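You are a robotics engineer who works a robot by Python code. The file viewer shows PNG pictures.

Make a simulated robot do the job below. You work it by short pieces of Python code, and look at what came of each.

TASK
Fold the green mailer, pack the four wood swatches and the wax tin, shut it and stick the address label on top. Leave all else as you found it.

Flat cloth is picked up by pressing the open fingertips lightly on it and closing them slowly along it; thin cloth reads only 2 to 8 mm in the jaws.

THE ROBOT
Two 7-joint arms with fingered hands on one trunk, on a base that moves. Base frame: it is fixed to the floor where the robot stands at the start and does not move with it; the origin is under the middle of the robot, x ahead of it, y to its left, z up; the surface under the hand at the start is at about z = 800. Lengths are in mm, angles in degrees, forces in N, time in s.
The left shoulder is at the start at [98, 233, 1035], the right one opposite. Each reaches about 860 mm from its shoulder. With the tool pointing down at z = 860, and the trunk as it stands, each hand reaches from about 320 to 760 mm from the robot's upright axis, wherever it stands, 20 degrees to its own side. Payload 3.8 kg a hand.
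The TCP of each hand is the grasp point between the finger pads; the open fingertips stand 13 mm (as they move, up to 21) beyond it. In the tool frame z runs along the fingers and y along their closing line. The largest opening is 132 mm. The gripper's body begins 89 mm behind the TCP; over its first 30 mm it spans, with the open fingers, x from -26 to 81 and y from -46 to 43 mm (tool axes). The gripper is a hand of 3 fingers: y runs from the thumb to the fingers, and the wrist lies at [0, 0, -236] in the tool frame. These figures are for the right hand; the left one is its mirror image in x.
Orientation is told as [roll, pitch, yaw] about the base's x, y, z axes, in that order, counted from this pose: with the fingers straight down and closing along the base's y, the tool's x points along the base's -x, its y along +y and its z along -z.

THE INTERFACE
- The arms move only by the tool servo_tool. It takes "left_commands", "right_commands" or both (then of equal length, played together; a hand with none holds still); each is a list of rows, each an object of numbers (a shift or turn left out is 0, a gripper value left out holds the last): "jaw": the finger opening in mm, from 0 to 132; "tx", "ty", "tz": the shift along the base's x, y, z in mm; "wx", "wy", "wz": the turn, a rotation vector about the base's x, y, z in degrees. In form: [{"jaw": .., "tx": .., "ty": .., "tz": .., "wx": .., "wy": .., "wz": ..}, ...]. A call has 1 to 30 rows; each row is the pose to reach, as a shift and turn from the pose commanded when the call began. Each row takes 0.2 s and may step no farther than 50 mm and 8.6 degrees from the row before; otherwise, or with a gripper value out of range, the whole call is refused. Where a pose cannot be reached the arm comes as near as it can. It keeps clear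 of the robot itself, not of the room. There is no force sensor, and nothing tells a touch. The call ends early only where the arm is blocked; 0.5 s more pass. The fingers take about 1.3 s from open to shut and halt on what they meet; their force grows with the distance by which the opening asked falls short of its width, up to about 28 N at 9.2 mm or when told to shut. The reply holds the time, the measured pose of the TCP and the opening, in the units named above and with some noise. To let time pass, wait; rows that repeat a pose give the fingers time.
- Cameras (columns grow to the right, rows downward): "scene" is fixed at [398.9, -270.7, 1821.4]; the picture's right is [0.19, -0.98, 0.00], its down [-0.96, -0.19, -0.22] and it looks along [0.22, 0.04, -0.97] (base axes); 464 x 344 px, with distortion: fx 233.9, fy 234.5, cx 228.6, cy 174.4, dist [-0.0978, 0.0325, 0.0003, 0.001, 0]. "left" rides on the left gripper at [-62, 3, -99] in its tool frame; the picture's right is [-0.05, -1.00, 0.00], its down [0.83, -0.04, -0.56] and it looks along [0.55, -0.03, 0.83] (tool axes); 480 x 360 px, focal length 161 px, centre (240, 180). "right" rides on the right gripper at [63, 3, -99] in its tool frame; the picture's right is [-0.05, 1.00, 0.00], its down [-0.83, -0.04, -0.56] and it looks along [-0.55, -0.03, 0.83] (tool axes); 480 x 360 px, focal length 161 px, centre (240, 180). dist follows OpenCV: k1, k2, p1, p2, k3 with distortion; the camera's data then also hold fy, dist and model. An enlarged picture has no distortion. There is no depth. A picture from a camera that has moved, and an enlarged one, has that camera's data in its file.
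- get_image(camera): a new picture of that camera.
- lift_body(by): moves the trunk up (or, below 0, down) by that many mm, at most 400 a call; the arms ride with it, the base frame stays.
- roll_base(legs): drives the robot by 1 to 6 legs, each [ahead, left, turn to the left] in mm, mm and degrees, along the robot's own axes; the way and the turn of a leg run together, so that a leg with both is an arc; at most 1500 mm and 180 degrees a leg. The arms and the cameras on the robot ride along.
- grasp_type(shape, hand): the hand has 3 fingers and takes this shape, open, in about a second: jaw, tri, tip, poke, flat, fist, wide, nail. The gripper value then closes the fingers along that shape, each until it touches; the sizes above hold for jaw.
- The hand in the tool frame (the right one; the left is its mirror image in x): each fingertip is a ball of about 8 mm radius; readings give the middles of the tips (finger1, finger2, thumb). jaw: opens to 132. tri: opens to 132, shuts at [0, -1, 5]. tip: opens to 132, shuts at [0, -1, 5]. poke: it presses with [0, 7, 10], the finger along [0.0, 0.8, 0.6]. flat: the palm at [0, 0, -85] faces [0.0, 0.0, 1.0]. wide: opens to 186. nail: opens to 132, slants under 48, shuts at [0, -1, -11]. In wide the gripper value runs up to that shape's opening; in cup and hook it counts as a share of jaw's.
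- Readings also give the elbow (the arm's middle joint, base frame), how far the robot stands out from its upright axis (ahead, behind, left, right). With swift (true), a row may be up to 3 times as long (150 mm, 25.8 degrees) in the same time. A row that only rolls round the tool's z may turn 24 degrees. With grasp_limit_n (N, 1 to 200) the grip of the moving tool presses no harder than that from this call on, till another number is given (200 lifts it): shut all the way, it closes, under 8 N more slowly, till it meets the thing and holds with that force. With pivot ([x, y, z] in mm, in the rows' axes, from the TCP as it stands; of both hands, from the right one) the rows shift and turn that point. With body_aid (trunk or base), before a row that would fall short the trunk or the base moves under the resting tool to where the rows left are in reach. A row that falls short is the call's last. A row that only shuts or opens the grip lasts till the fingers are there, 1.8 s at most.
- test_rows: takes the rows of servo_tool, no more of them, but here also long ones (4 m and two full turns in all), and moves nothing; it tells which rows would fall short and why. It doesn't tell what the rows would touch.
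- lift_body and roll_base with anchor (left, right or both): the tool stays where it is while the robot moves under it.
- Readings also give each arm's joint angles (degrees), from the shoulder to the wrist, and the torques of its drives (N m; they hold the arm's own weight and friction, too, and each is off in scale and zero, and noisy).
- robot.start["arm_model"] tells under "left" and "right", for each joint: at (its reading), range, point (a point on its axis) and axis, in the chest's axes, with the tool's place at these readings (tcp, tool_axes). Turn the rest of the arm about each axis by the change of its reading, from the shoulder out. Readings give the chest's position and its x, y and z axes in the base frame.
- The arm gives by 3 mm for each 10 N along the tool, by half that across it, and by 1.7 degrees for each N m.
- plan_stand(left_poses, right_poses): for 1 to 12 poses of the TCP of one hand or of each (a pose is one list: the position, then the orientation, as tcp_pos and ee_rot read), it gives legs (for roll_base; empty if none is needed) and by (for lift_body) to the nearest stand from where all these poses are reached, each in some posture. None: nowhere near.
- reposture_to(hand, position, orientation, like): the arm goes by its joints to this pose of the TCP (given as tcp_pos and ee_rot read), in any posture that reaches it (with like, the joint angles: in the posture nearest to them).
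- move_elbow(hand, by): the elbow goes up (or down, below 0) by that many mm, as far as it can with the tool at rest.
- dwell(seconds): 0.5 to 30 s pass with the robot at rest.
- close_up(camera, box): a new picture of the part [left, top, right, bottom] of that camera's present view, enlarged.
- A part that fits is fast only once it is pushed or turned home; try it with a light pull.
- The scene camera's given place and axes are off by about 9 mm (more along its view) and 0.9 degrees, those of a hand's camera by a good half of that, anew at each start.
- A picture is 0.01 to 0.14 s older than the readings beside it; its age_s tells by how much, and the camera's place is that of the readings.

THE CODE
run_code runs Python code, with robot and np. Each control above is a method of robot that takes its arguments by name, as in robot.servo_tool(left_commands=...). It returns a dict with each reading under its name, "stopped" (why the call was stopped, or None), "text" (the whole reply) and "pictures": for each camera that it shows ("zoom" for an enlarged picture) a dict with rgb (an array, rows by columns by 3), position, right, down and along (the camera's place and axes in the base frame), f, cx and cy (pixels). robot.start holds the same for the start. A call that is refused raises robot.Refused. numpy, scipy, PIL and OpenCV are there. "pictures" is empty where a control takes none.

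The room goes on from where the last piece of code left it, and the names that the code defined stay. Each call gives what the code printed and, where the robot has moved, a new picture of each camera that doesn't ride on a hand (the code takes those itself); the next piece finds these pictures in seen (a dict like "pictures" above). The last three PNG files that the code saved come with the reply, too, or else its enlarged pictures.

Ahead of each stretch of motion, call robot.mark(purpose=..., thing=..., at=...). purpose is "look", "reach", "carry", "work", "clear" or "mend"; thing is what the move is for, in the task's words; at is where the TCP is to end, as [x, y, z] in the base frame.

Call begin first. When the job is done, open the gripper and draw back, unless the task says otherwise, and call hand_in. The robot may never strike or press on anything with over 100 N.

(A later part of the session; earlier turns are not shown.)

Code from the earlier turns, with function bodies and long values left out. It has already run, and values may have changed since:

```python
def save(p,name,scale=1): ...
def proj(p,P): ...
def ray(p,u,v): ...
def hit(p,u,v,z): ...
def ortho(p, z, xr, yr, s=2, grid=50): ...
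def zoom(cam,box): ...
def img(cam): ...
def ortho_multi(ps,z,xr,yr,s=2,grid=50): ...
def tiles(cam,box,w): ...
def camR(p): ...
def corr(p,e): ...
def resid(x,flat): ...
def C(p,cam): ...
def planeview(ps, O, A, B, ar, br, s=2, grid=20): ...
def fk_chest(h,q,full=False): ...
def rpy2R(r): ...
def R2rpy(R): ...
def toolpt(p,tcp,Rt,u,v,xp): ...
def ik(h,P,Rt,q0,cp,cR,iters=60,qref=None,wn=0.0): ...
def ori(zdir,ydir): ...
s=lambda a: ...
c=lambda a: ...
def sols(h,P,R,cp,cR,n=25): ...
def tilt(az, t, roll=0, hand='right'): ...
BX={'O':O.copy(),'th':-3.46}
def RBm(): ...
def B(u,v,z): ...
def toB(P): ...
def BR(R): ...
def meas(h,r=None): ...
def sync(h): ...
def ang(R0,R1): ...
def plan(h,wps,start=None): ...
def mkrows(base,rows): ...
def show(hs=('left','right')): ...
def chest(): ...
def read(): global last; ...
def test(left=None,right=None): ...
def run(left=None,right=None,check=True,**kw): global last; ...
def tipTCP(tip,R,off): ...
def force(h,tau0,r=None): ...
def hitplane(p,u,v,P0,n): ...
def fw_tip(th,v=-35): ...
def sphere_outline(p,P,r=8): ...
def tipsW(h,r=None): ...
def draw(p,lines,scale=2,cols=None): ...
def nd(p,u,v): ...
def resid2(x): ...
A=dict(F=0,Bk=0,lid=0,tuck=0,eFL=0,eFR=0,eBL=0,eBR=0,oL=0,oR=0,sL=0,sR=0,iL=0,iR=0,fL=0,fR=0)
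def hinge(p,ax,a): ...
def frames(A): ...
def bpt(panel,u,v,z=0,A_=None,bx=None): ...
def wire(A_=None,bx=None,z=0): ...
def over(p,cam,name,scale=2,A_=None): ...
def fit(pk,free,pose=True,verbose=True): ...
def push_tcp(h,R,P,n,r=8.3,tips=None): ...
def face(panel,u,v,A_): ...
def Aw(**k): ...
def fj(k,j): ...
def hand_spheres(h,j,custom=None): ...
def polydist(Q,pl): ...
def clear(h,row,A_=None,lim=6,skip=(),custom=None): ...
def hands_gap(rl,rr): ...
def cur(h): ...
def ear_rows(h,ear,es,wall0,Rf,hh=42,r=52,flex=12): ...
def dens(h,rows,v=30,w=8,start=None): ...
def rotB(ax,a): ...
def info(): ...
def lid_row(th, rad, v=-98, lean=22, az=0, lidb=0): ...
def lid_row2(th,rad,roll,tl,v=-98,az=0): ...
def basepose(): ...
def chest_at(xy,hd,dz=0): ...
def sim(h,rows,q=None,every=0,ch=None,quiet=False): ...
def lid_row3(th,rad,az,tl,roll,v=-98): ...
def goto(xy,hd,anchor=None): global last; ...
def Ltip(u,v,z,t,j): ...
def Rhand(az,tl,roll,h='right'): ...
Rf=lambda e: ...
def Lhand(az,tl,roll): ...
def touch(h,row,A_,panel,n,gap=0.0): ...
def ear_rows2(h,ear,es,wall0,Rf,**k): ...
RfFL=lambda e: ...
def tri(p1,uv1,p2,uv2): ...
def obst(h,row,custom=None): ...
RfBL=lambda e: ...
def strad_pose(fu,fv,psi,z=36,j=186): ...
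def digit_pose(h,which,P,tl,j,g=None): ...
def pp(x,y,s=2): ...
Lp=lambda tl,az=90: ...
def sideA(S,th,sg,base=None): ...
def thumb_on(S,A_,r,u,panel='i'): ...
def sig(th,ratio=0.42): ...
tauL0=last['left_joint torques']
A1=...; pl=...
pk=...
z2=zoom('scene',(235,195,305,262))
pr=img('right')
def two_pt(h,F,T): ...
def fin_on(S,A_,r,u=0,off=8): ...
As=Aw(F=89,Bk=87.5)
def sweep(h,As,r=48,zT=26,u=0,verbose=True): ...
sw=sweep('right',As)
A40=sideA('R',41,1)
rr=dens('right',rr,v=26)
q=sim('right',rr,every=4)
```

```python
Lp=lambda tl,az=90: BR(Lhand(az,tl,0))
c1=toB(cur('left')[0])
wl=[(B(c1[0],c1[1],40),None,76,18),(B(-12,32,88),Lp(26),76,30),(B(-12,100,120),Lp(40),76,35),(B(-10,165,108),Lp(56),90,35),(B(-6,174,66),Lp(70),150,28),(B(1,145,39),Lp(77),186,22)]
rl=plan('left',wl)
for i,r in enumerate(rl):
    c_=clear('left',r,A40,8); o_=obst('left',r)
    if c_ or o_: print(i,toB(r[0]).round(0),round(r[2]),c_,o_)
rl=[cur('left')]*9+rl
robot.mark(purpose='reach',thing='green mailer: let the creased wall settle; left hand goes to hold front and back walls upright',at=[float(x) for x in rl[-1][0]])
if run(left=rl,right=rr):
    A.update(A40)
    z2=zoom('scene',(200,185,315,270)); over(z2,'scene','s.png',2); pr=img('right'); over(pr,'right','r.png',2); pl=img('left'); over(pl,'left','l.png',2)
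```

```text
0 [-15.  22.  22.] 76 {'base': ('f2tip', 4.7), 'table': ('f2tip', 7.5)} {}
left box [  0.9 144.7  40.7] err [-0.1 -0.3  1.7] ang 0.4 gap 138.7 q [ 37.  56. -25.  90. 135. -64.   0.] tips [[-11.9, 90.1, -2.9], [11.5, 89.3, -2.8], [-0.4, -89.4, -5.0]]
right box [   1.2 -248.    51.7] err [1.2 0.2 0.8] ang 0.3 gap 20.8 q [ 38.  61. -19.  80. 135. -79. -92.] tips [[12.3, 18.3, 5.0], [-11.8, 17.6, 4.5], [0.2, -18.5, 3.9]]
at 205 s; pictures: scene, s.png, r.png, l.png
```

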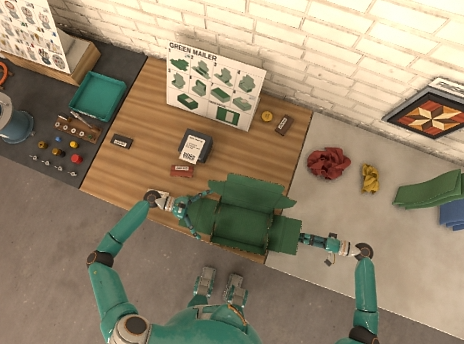

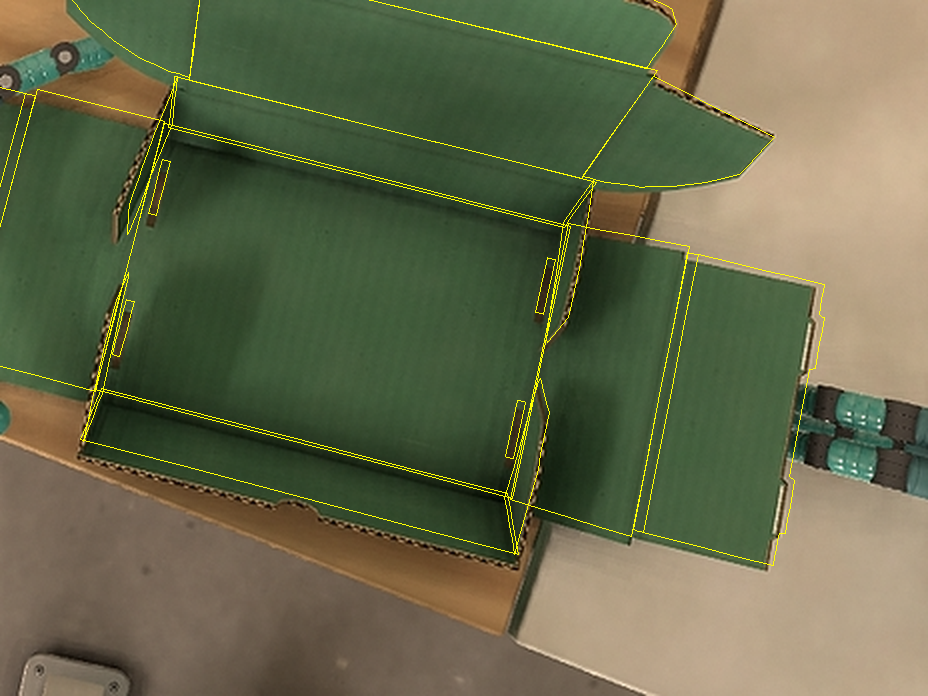

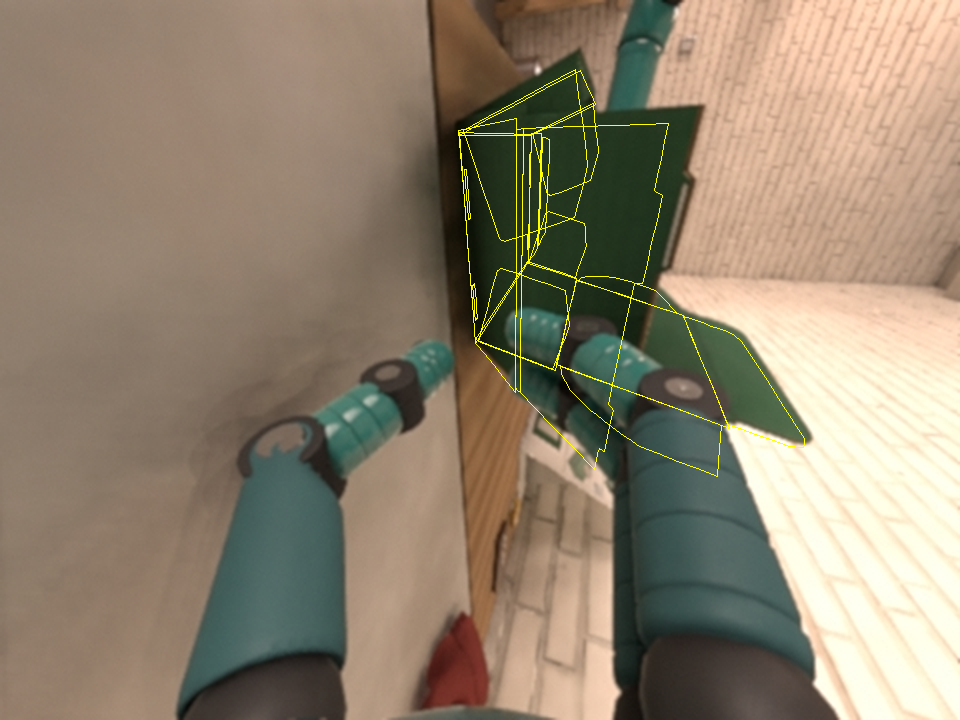

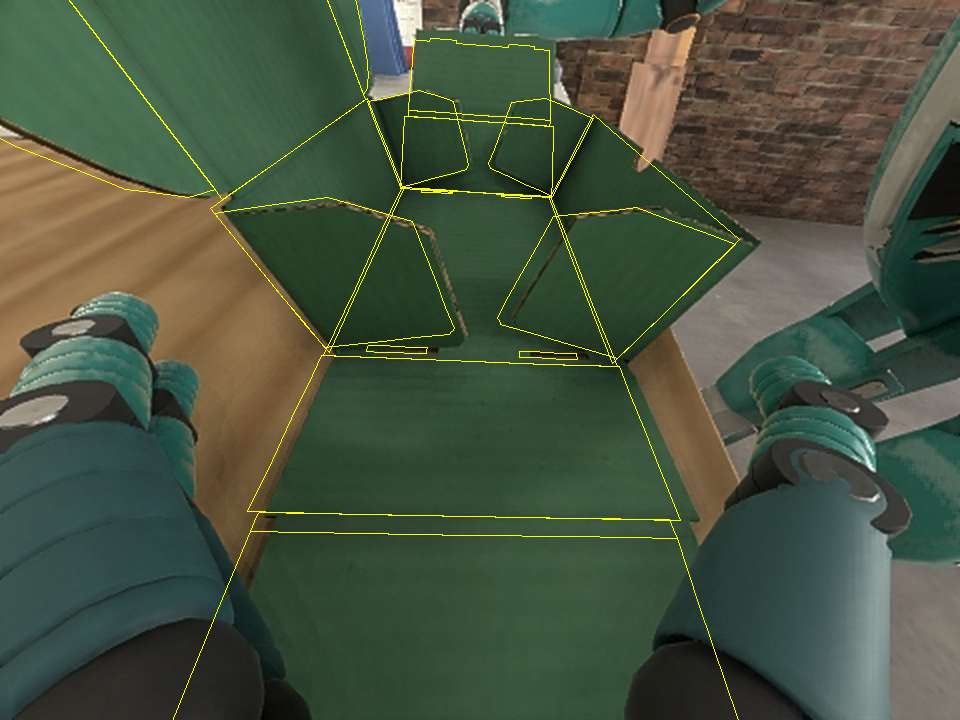

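```python
A.update(oR=43,sR=1,iR=1)
pk=[(pl,'left','oL',75,189,258,515,2),(pl,'left','oL',-75,189,697,521,2),(pl,'left','F',-146.5,112.5,759,242,2),(pl,'left','Bk',146.5,112.5,219,208,2),
(z2,'scene','oR',-75,-189,632,544,2),(z2,'scene','oR',75,-189,686,252,2),(z2,'scene','iR',-68.2,-266,768,570,2),(z2,'scene','iR',68.2,-266,816,287,2),
(pr,'right','iR',-68.2,-266,702,106,2),(z2,'scene','F',-146.5,-112.5,517,567,2),(z2,'scene','F',-146.5,112.5,78,456,2),(z2,'scene','Bk',146.5,-112.5,592,188,2),(z2,'scene','fR',262,-168,775,135,2)]
fit(pk,['oR','iR','F','Bk']); print(BX,A)
pl=img('left'); ql=C(pl,'left'); Pm,Rm=meas('left')
draw(pl,[proj(ql,np.array([Pm+Rm@np.array(t) for t in ([-12,102,-13],[12,102,-13],[0,-102,-13])]))],2).save('l.png')
for tl,z_ in ((77,35),(76,33)):
    print([clear('left',(B(0,v_,z_),Lp(tl),186),None,8) for v_ in (120,110,100)])
```

```text
shift [-4.4 -0.2  0.4] {'oR': np.float64(43.1), 'iR': np.float64(4.4), 'F': np.float64(70.2), 'Bk': np.float64(72.9)} res [2.4 1.5 0.5 1.1 0.7 0.3 1.3 0.3 1.5 0.4 0.3 2.2 1. ]
{'O': array([ 403.64530321, -330.87793834,  803.1       ]), 'th': np.float64(-2.079354985759212)} {'F': np.float64(70.17594276875865), 'Bk': np.float64(72.90889039629504), 'lid': 0.5, 'tuck': 0, 'eFL': 89, 'eFR': 89, 'eBL': 84, 'eBR': 89, 'oL': 0, 'oR': np.float64(43.07830645684638), 'sL': 0, 'sR': 1, 'iL': 0, 'iR': np.float64(4.391765281561662), 'fL': 0, 'fR': 4}
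[{}, {'F': ('thtip', 7.1), 'Bk': ('f1tip', 4.5), 'eBL': ('f1tip', 4.5), 'eFL': ('thtip', 7.1)}, {'F': ('th_3', 1.4), 'Bk': ('f1_3', -0.9), 'eBL': ('f1_3', -0.9), 'eFL': ('th_3', 1.4)}]
[{}, {'F': ('thtip', 7.6), 'Bk': ('f1tip', 4.9), 'eBL': ('f1tip', 4.9), 'eFL': ('thtip', 7.6)}, {'F': ('th_3', 1.9), 'Bk': ('f1_3', -0.8), 'eBL': ('f1_3', -0.8), 'eFL': ('th_3', 1.9)}]
at 205 s; pictures: l.png
```

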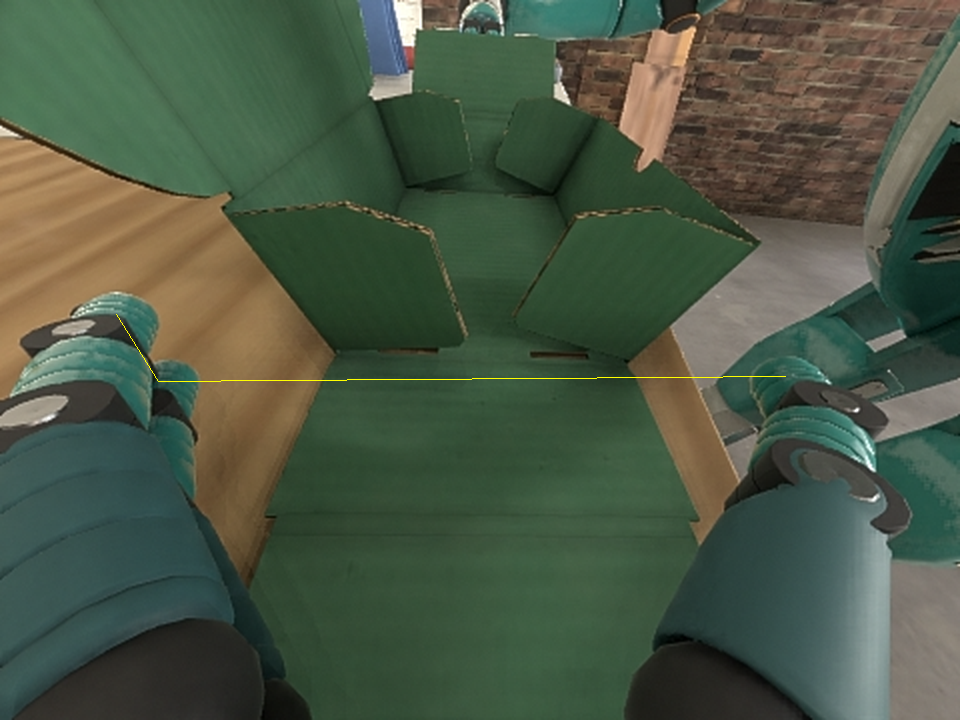

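```python
rl=plan('left',[(B(0.5,122,36),Lp(77),186,14),(B(0.5,107,35),Lp(77),186,9),(B(0,104,36),Lp(78),174,2),(B(0,101,37),Lp(79),161,2)])
rl+= [rl[-1]]
As=Aw(F=89,Bk=87.5)
r0=digit_pose('right','f',(0,-226,66),72,20); print(clear('right',r0,None,8))
rr=plan('right',[r0+(4,)])
robot.mark(purpose='work',thing='green mailer: hold front and back walls upright',at=[float(x) for x in rl[-1][0]])
if run(left=rl,right=rr,grasp_limit_n=200):
    A.update(F=89,Bk=87.5)
    z2=zoom('scene',(200,185,315,270)); over(z2,'scene','s.png',2); pr=img('right'); over(pr,'right','r.png',2); pl=img('left'); over(pl,'left','l.png',2)
```

```text
{}
left box [  1.2 100.8  37.4] err [ 1.2 -0.2  0.4] ang 0.4 gap 154.8 q [ 38.  52. -29.  93. 133. -58.   2.] tips [[-11.7, 83.9, -1.5], [12.3, 83.6, -1.3], [-0.3, -82.9, -1.9]]
right box [   0.8 -234.8   48.9] err [ 0.8  1.3 -2. ] ang 0.1 gap 20.8 q [ 38.  60. -19.  81. 134. -78. -92.] tips [[12.3, 18.3, 5.0], [-11.8, 17.6, 4.5], [0.2, -18.5, 3.9]]
at 208 s; pictures: scene, s.png, r.png, l.png
```

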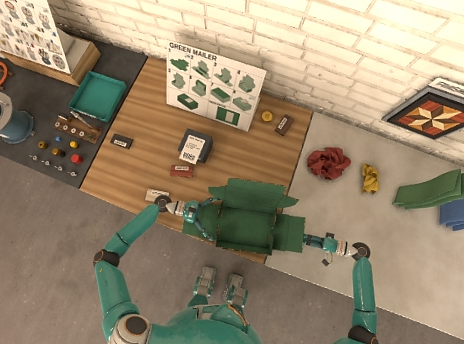

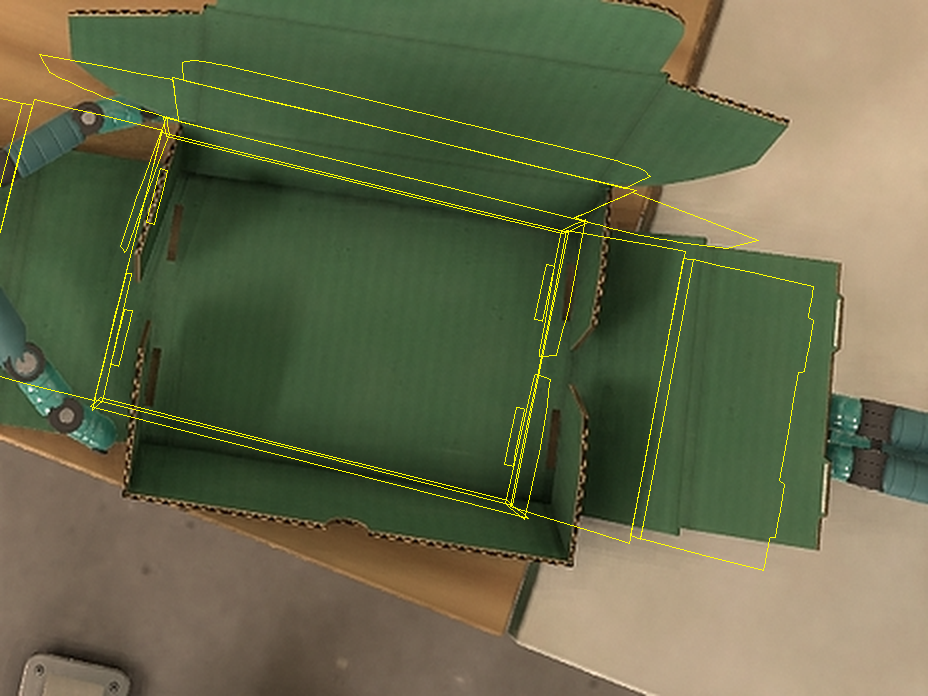

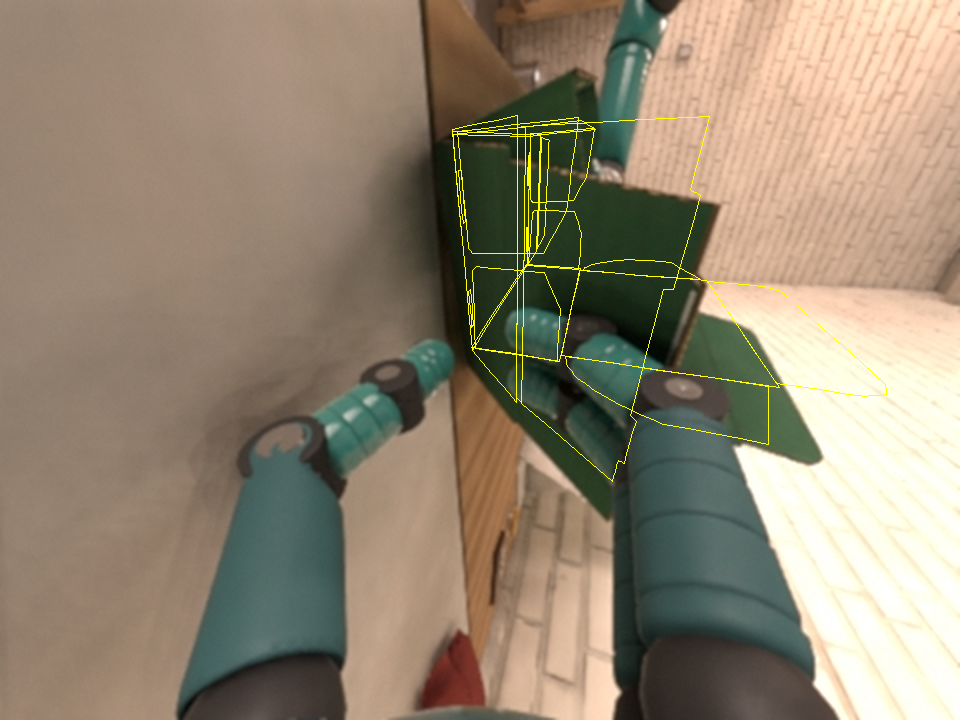

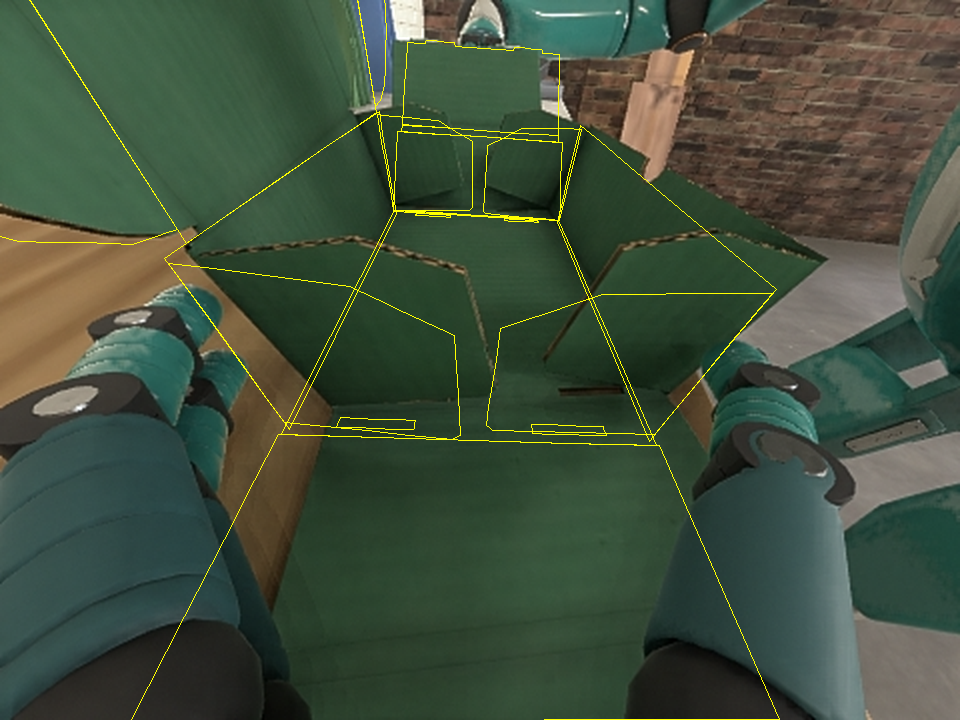

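```python
A.update(F=71,Bk=73)
pk=[(pl,'left','F',-146.5,112.5,827,259,2),(pl,'left','Bk',146.5,112.5,188,246,2),
(z2,'scene','oR',-75,-189,679,534,2),(z2,'scene','oR',75,-189,706,238,2),(z2,'scene','iR',-68.2,-266,820,548,2),(z2,'scene','iR',68.2,-266,840,263,2),
(pr,'right','iR',-68.2,-266,717,205,2),(z2,'scene','F',-146.5,-112.5,572,565,2),(z2,'scene','F',-146.5,112.5,125,493,2),(z2,'scene','Bk',146.5,-112.5,610,186,2),(z2,'scene','Bk',146.5,112.5,178,124,2),(z2,'scene','fR',262,-168,789,122,2),
(z2,'scene','base',54,109.2,179,206,2),(z2,'scene','base',-54,109.2,150,405,2),(z2,'scene','base',-54,-109.2,552,470,2)]
fit(pk,['oR','iR','F','Bk']); print(BX,A)
over(z2,'scene','s.png',2); over(pl,'left','l.png',2)
print(toB(tipsW('left')).round(1),toB(tipsW('right')).round(1))
print(clear('left',cur('left')),clear('right',cur('right')))
```

```text
shift [ -7.3 -17.4   5.6] {'oR': np.float64(44.7), 'iR': np.float64(1.5), 'F': np.float64(73.6), 'Bk': np.float64(73.6)} res [0.7 1.6 0.4 0.2 1.5 0.2 0.9 1.  1.3 1.6 2.1 1.5 0.4 1.1 1.6]
{'O': array([ 396.39044982, -348.27132583,  803.1       ]), 'th': np.float64(3.4881658206803396)} {'F': np.float64(73.63379034673106), 'Bk': np.float64(73.63478165898111), 'lid': 0.5, 'tuck': 0, 'eFL': 89, 'eFR': 89, 'eBL': 84, 'eBR': 89, 'oL': 0, 'oR': np.float64(44.741711360985995), 'sL': 0, 'sR': 1, 'iL': 0, 'iR': np.float64(1.4764032055567415), 'fL': 0, 'fR': 4}
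[[102.7 107.9  49. ]
 [102.8 112.4  25.4]
 [-63.  127.3  38.3]] [[ -25.  -205.4   64.7]
 [  -1.1 -208.3   64.3]
 [ -14.1 -218.9   30.1]]
{} {'iR': ('f1_2', 3.8)}
at 208 s; pictures: s.png, l.png
```

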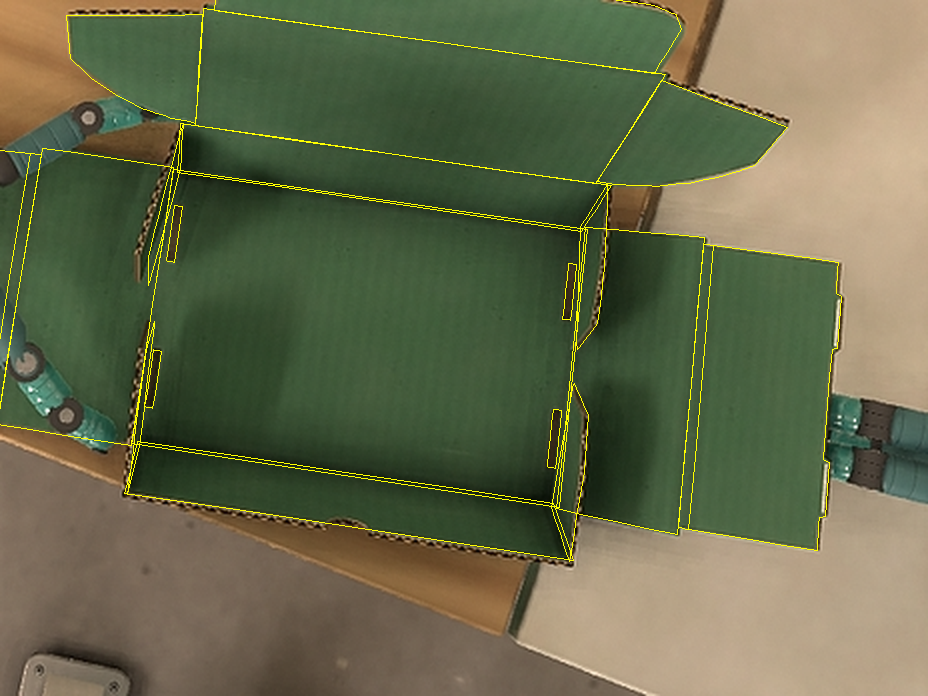

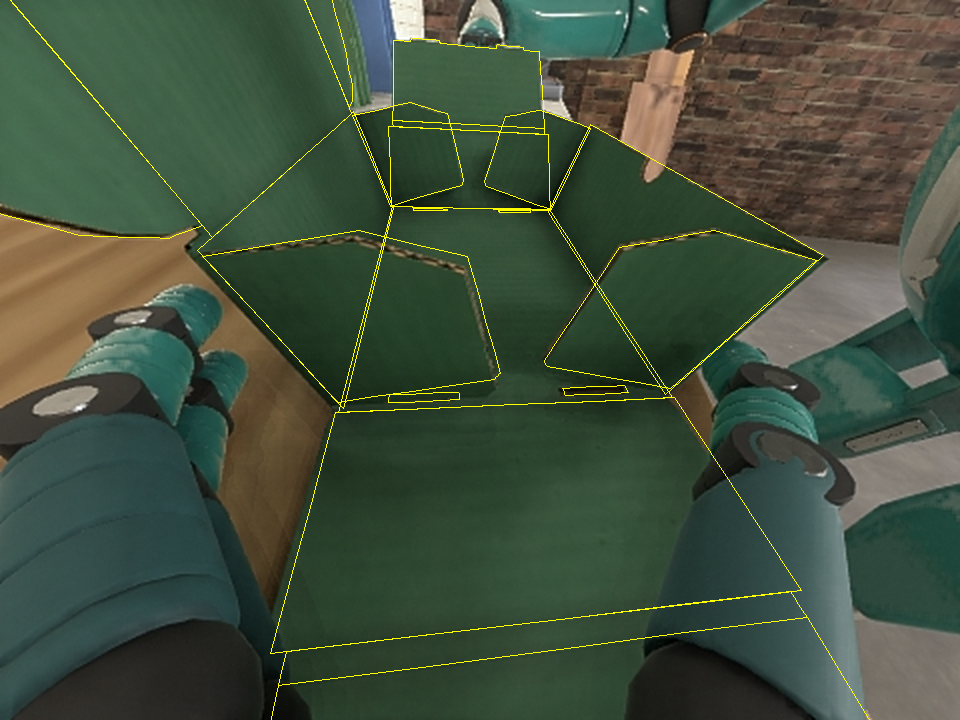

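```python
Lp=lambda tl,az=90: BR(Lhand(az,tl,0))
rl=plan('left',[(B(14,124,37),None,186,3),(B(1,120,35),Lp(77),186,7),(B(1,99,34),Lp(77),186,8)])
print([clear('left',r,None,5) for r in rl])
A0=dict(A); rr=[digit_pose('right','f',(0,-204,66),72,20)]
for th,de,tl,j in ((48,3,73,22),(55,5,74,28),(63,8,75,38),(72,11,77,50),(80,13,78,62)):
    rr.append(digit_pose('right','f',fin_on('R',sideA('R',th,de/2,A0),48),tl,j))
Ae=sideA('R',87,7.5,A0); row,tl=two_pt('right',fin_on('R',Ae,48),np.array([0,-129,36.])); rr.append(row); print(tl,row[2],clear('right',row,Ae,8))
rr=dens('right',rr,v=16); rr=[rr[0]]*(len(rl)-2)+rr
sim('right',rr,every=4)
robot.mark(purpose='mend',thing='green mailer: straddle the walls again, deeper, with the right side wall raised as a brace',at=[float(x) for x in rl[-1][0]])
if run(left=rl,right=rr):
    A.update(Ae)
    z2=zoom('scene',(200,185,315,270)); over(z2,'scene','s.png',2); pr=img('right'); over(pr,'right','r.png',2); pl=img('left'); over(pl,'left','l.png',2)
```

```text
[{}, {}, {}, {}, {}, {}, {'Bk': ('f1_3', 3.7), 'eBL': ('f1_3', 3.7)}, {'F': ('th_3', 2.6), 'Bk': ('f1_3', -0.3), 'eBL': ('f1_3', -0.3), 'eFL': ('th_3', 2.6)}]
84.07551469686123 75.0315383950809 {'oR': ('thtip', 2.2), 'iR': ('f1tip', -0.0)}
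0 [ 44.  53. -16.  73. 127. -89. -91.] 0.0 26
4 [ 43.  51. -12.  73. 124. -91. -89.] 0.0 24
8 [ 43.  51.  -9.  75. 124. -92. -86.] 0.0 23
12 [ 42.  47.  -7.  81. 123. -89. -81.] 0.0 26
16 [ 41.  41.  -7.  83. 122. -87. -80.] 0.0 28
right n 18 worst err, margin [ 0.  22.5] end q [ 40.  38.  -6.  82. 122. -87. -81.]
left box [ 1.4 98.6 34.5] err [ 0.4 -0.4  0.5] ang 0.1 gap 184.6 q [ 34.  54. -30. 103. 128. -46.   7.] tips [[-11.5, 100.6, -12.1], [11.8, 103.3, -13.0], [0.3, -101.4, -16.8]]
right box [   0.8 -127.7   83.1] err [ 0.8 -0.1  0.5] ang 0.4 gap 77.1 q [ 44.  50. -23.  81. 138. -77. -90.] tips [[11.5, 44.9, 5.1], [-12.0, 51.4, 5.4], [-0.4, -46.1, 4.9]]
at 212 s; pictures: scene, s.png, r.png, l.png
```

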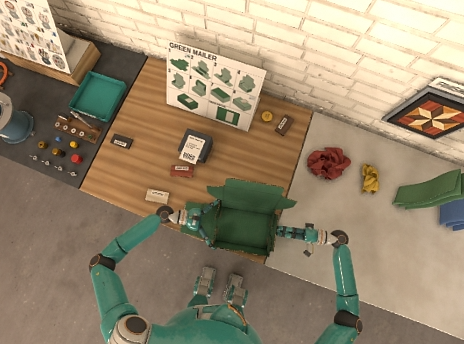

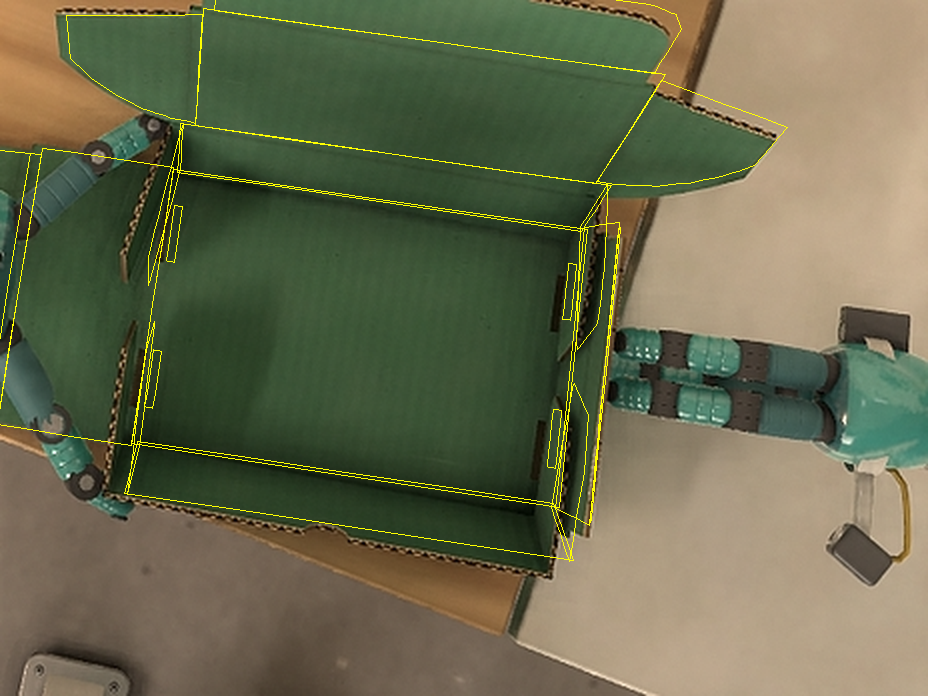

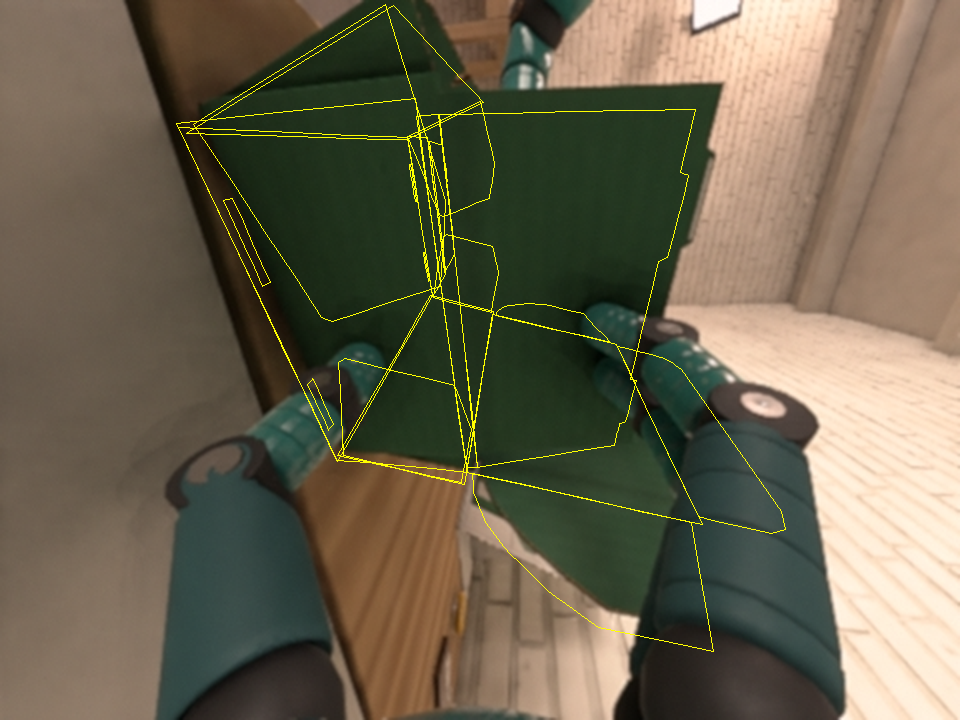

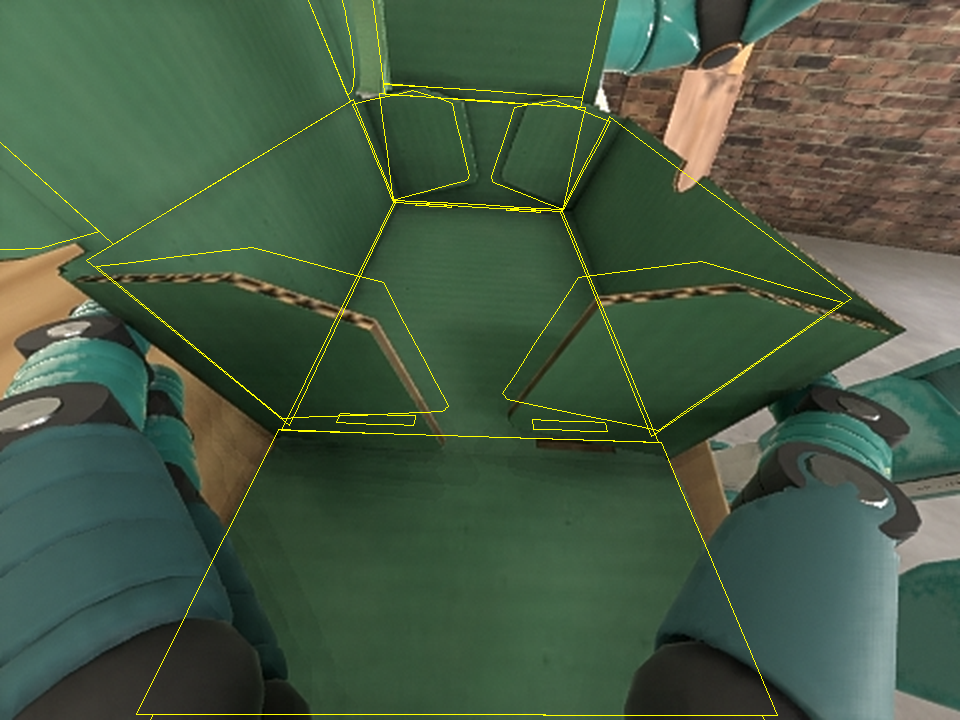

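```python
pk=[(pl,'left','F',-146.5,112.5,905,329,2),(pl,'left','Bk',146.5,112.5,60,270,2),(pl,'left','base',-24,109.2,537,444,2),(pl,'left','base',-54,109.2,614,448,2),
(z2,'scene','iR',-68.2,-266,588,537,2),(pr,'right','iR',-68.2,-266,724,84,2),(pr,'right','oR',-75,-189,432,72,2),(pr,'right','oR',-75,-115.4,199,104,2),
(z2,'scene','F',-146.5,-112.5,551,576,2),(z2,'scene','F',-146.5,112.5,106,492,2),(z2,'scene','Bk',146.5,-112.5,598,196,2),(z2,'scene','fR',262,-168,776,136,2),
(z2,'scene','base',54,-109.2,561,276,2),(z2,'scene','base',24,-109.2,554,331,2),(z2,'scene','base',-54,-109.2,536,479,2)]
fit(pk,['oR','iR','F','Bk']); print(BX,A)
over(z2,'scene','s.png',2); over(pr,'right','r.png',2)
print(toB(tipsW('left')).round(1),toB(tipsW('right')).round(1))
print(clear('left',cur('left')),clear('right',cur('right'),None,15))
```

```text
shift [-4.   7.5 -1.6] {'oR': np.float64(92.4), 'iR': np.float64(-11.4), 'F': np.float64(73.2), 'Bk': np.float64(73.1)} res [1.7 1.  0.4 0.5 1.4 3.7 1.9 2.5 0.5 1.6 1.8 0.6 0.9 1.  1.9]
{'O': array([ 392.42182017, -340.74010714,  803.1       ]), 'th': np.float64(1.899827327623233)} {'F': np.float64(73.1680235599585), 'Bk': np.float64(73.08753691036917), 'lid': 0.5, 'tuck': 0, 'eFL': 89, 'eFR': 89, 'eBL': 84, 'eBR': 89, 'oL': 0, 'oR': np.float64(92.43352847092416), 'sL': 0, 'sR': 7.5, 'iL': 0, 'iR': np.float64(-11.385752896885245), 'fL': 0, 'fR': 4}
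[[102.7 102.8  48.5]
 [105.3 108.9  26. ]
 [-99.4 104.7  37.9]] [[  -3.4 -126.1  127.3]
 [  20.1 -124.5  133.6]
 [   8.2 -135.    36.7]]
{'F': ('th_3', -4.1), 'Bk': ('f1_3', -3.0), 'eBL': ('f1_3', -3.0), 'eFL': ('th_3', -4.1)} {'eBR': ('thtip', 14.1), 'oR': ('thtip', 13.4), 'iR': ('f2tip', 3.4)}
at 212 s; pictures: s.png, r.png
```

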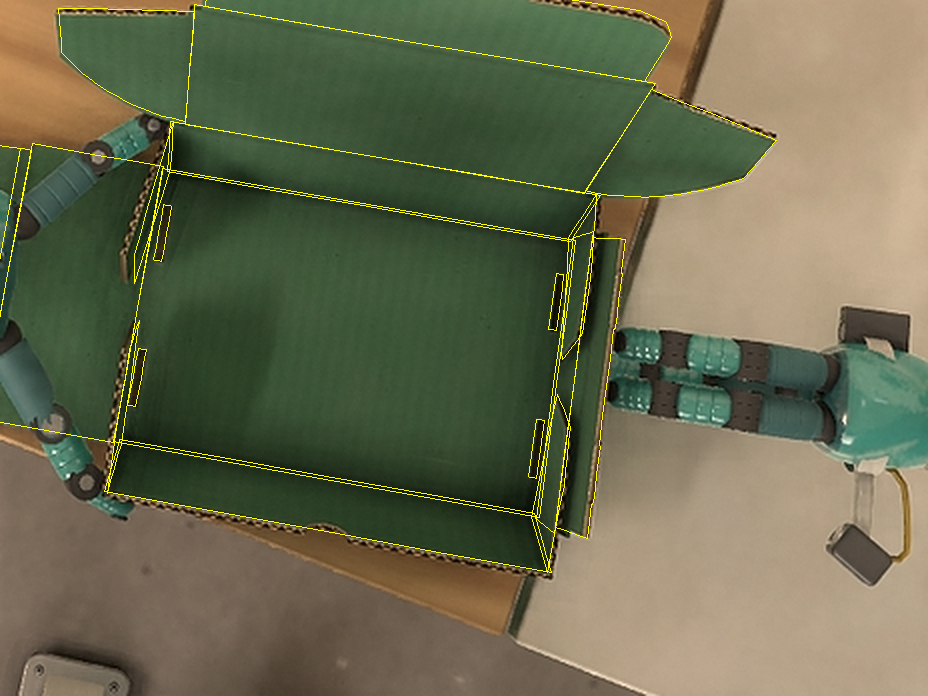

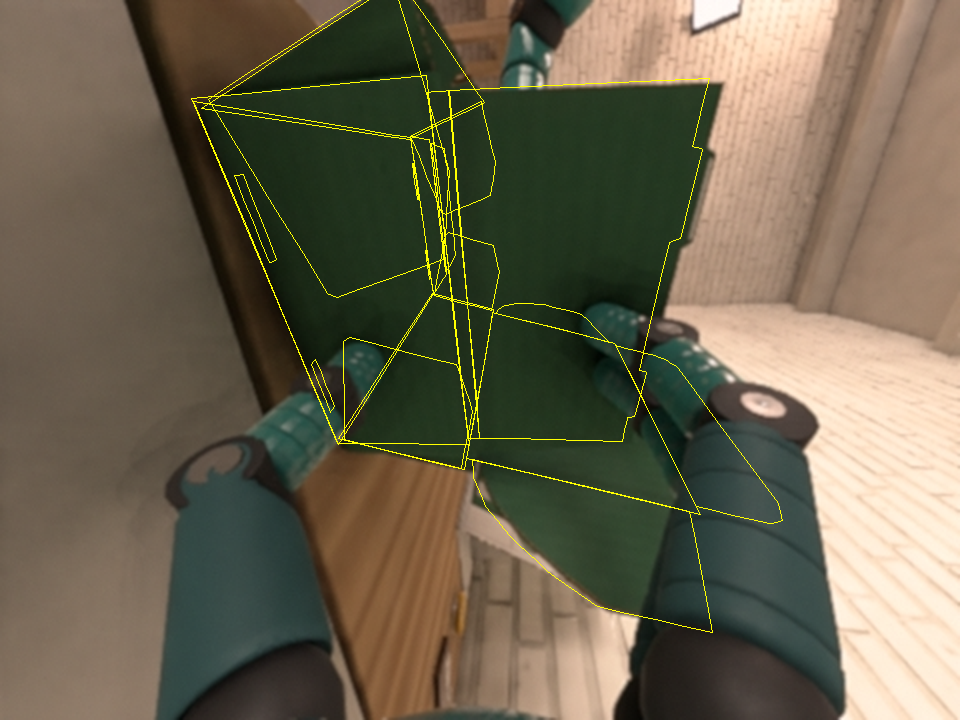

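```python
cL=cur('left'); cR=cur('right'); print(toB(cL[0]),toB(cR[0]))
rl=[(B(1.5,91+1*k,34),Lp(77),j) for k,j in enumerate((180,174,168,163))]; rl+=[rl[-1]]*2
Rr=BR(tilt(90,84,0)); rr=plan('right',[(B(3,toB(cR[0])[1]+5,toB(cR[0])[2]-1),Rr,None,2)])
robot.mark(purpose='work',thing='green mailer: hold front and back walls upright',at=[float(x) for x in rl[-1][0]])
if run(left=rl,right=rr):
    A.update(F=88.5,Bk=87.5,oR=89,sR=3,iR=3)
    z2=zoom('scene',(200,185,315,270)); over(z2,'scene','s.png',2); pr=img('right'); over(pr,'right','r.png',2); pl=img('left'); over(pl,'left','l.png',2)
```

```text
[ 1.97228732 91.33103257 34.        ] [   7.25434661 -135.23609733   82.62302153]
left box [ 2.2 94.8 32.1] err [ 0.7  0.8 -1.9] ang 0.2 gap 159.4 q [ 34.  54. -30. 101. 128. -48.   6.] tips [[-12.5, 85.4, -0.6], [12.9, 82.6, -1.4], [-0.2, -87.8, -4.8]]
right box [   4.3 -130.9   81. ] err [ 1.3 -0.6 -0.6] ang 0.4 gap 74.7 q [ 41.  50. -22.  84. 137. -74. -89.] tips [[11.5, 44.9, 5.1], [-12.3, 44.3, 5.1], [0.0, -47.4, 4.5]]
at 214 s; pictures: scene, s.png, r.png, l.png
```

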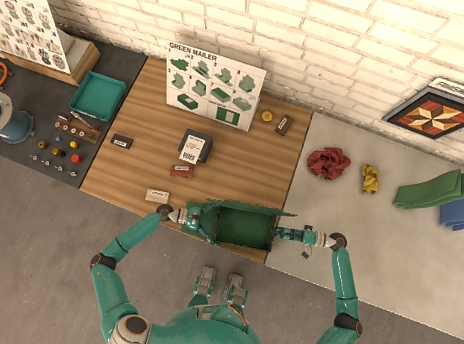

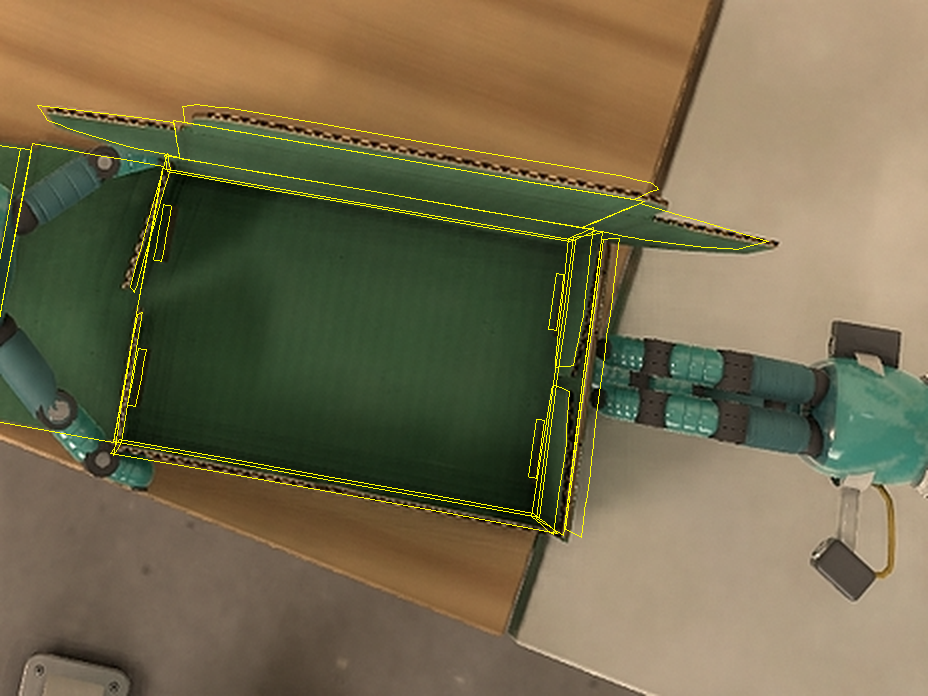

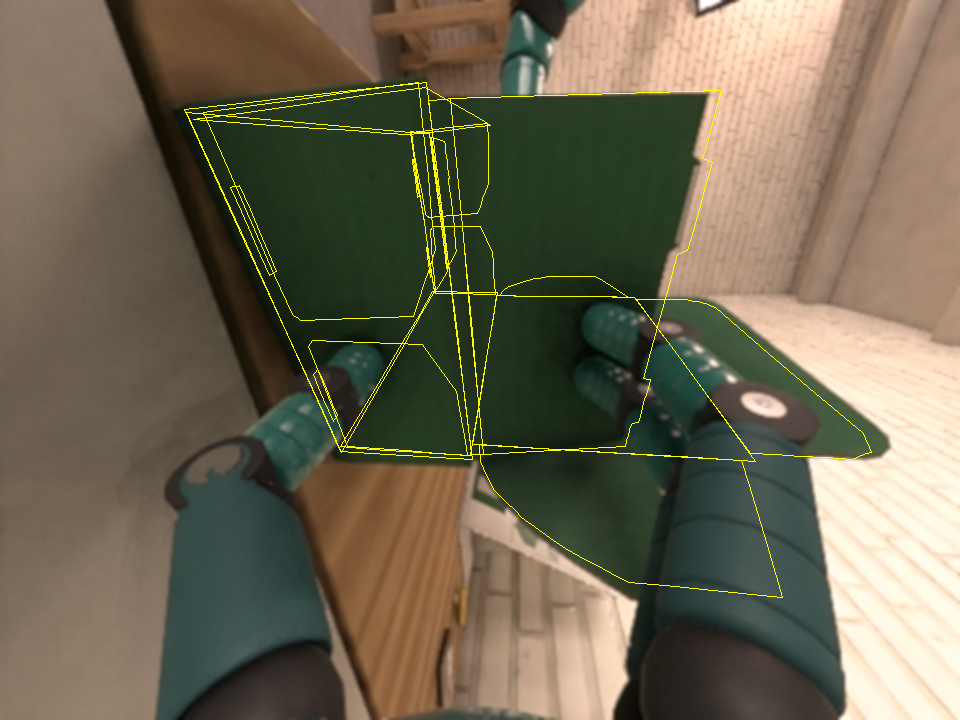

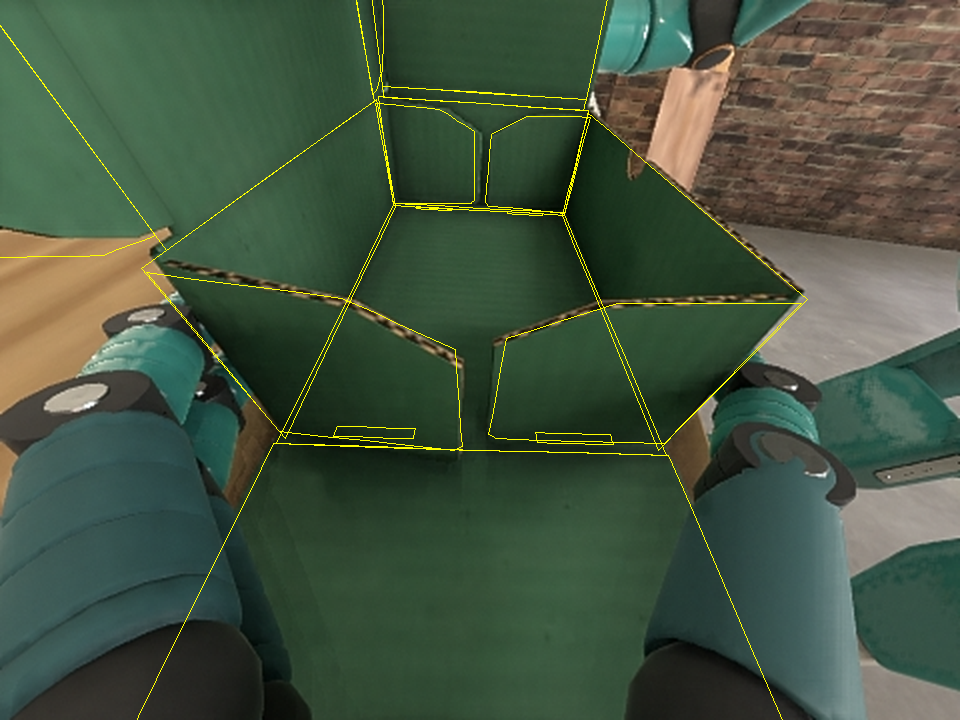

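```python
pk=[(pl,'left','F',-146.5,112.5,803,295,2),(pl,'left','Bk',146.5,112.5,153,254,2),(pl,'left','base',74,112.5,282,437,2),(pl,'left','base',-74,112.5,665,446,2),
(z2,'scene','iR',-68.2,-266,568,540,2),(pr,'right','iR',-68.2,-266,707,94,2),(pr,'right','oR',-75,-115.4,178,112,2),
(z2,'scene','F',-146.5,-112.5,560,534,2),(z2,'scene','F',-146.5,112.5,115,453,2),(z2,'scene','Bk',146.5,112.5,168,158,2),(z2,'scene','fR',262,-168,778,243,2),(z2,'scene','fL',262,168,48,109,2)]
fit(pk,['oR','iR','F','Bk']); print(BX,A)
over(z2,'scene','s.png',2); over(pr,'right','r.png',2)
print(toB(tipsW('left')).round(1),toB(tipsW('right')).round(1))
print(clear('right',cur('right'),None,15))
zz=zoom('scene',(255,200,295,258)); save(zz,'s0.png',2)
```

```text
shift [-0.7 -2.4 -0. ] {'oR': np.float64(91.3), 'iR': np.float64(5.9), 'F': np.float64(90.1), 'Bk': np.float64(87.9)} res [0.5 2.2 2.1 1.1 1.4 0.8 1.8 1.  0.6 1.2 1.9 2.5]
{'O': array([ 391.75346795, -343.17416588,  803.1       ]), 'th': np.float64(1.8932320374182503)} {'F': np.float64(90.0949337766838), 'Bk': np.float64(87.9479993970309), 'lid': 0.5, 'tuck': 0, 'eFL': 89, 'eFR': 89, 'eBL': 84, 'eBR': 89, 'oL': 0, 'oR': np.float64(91.28091683232077), 'sL': 0, 'sR': 3, 'iL': 0, 'iR': np.float64(5.923333364661571), 'fL': 0, 'fR': 4}
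[[ 88.3  95.3  44.6]
 [ 85.6 101.8  20. ]
 [-84.9 101.6  33.2]] [[  -6.3 -119.   125.2]
 [  17.5 -119.1  124.6]
 [   5.  -128.6   33.4]]
{'eBR': ('thtip', 6.3), 'eFR': ('thtip', 8.2), 'oR': ('thtip', 5.3), 'iR': ('f2tip', 3.8)}
at 214 s; pictures: s.png, r.png, s0.png
```

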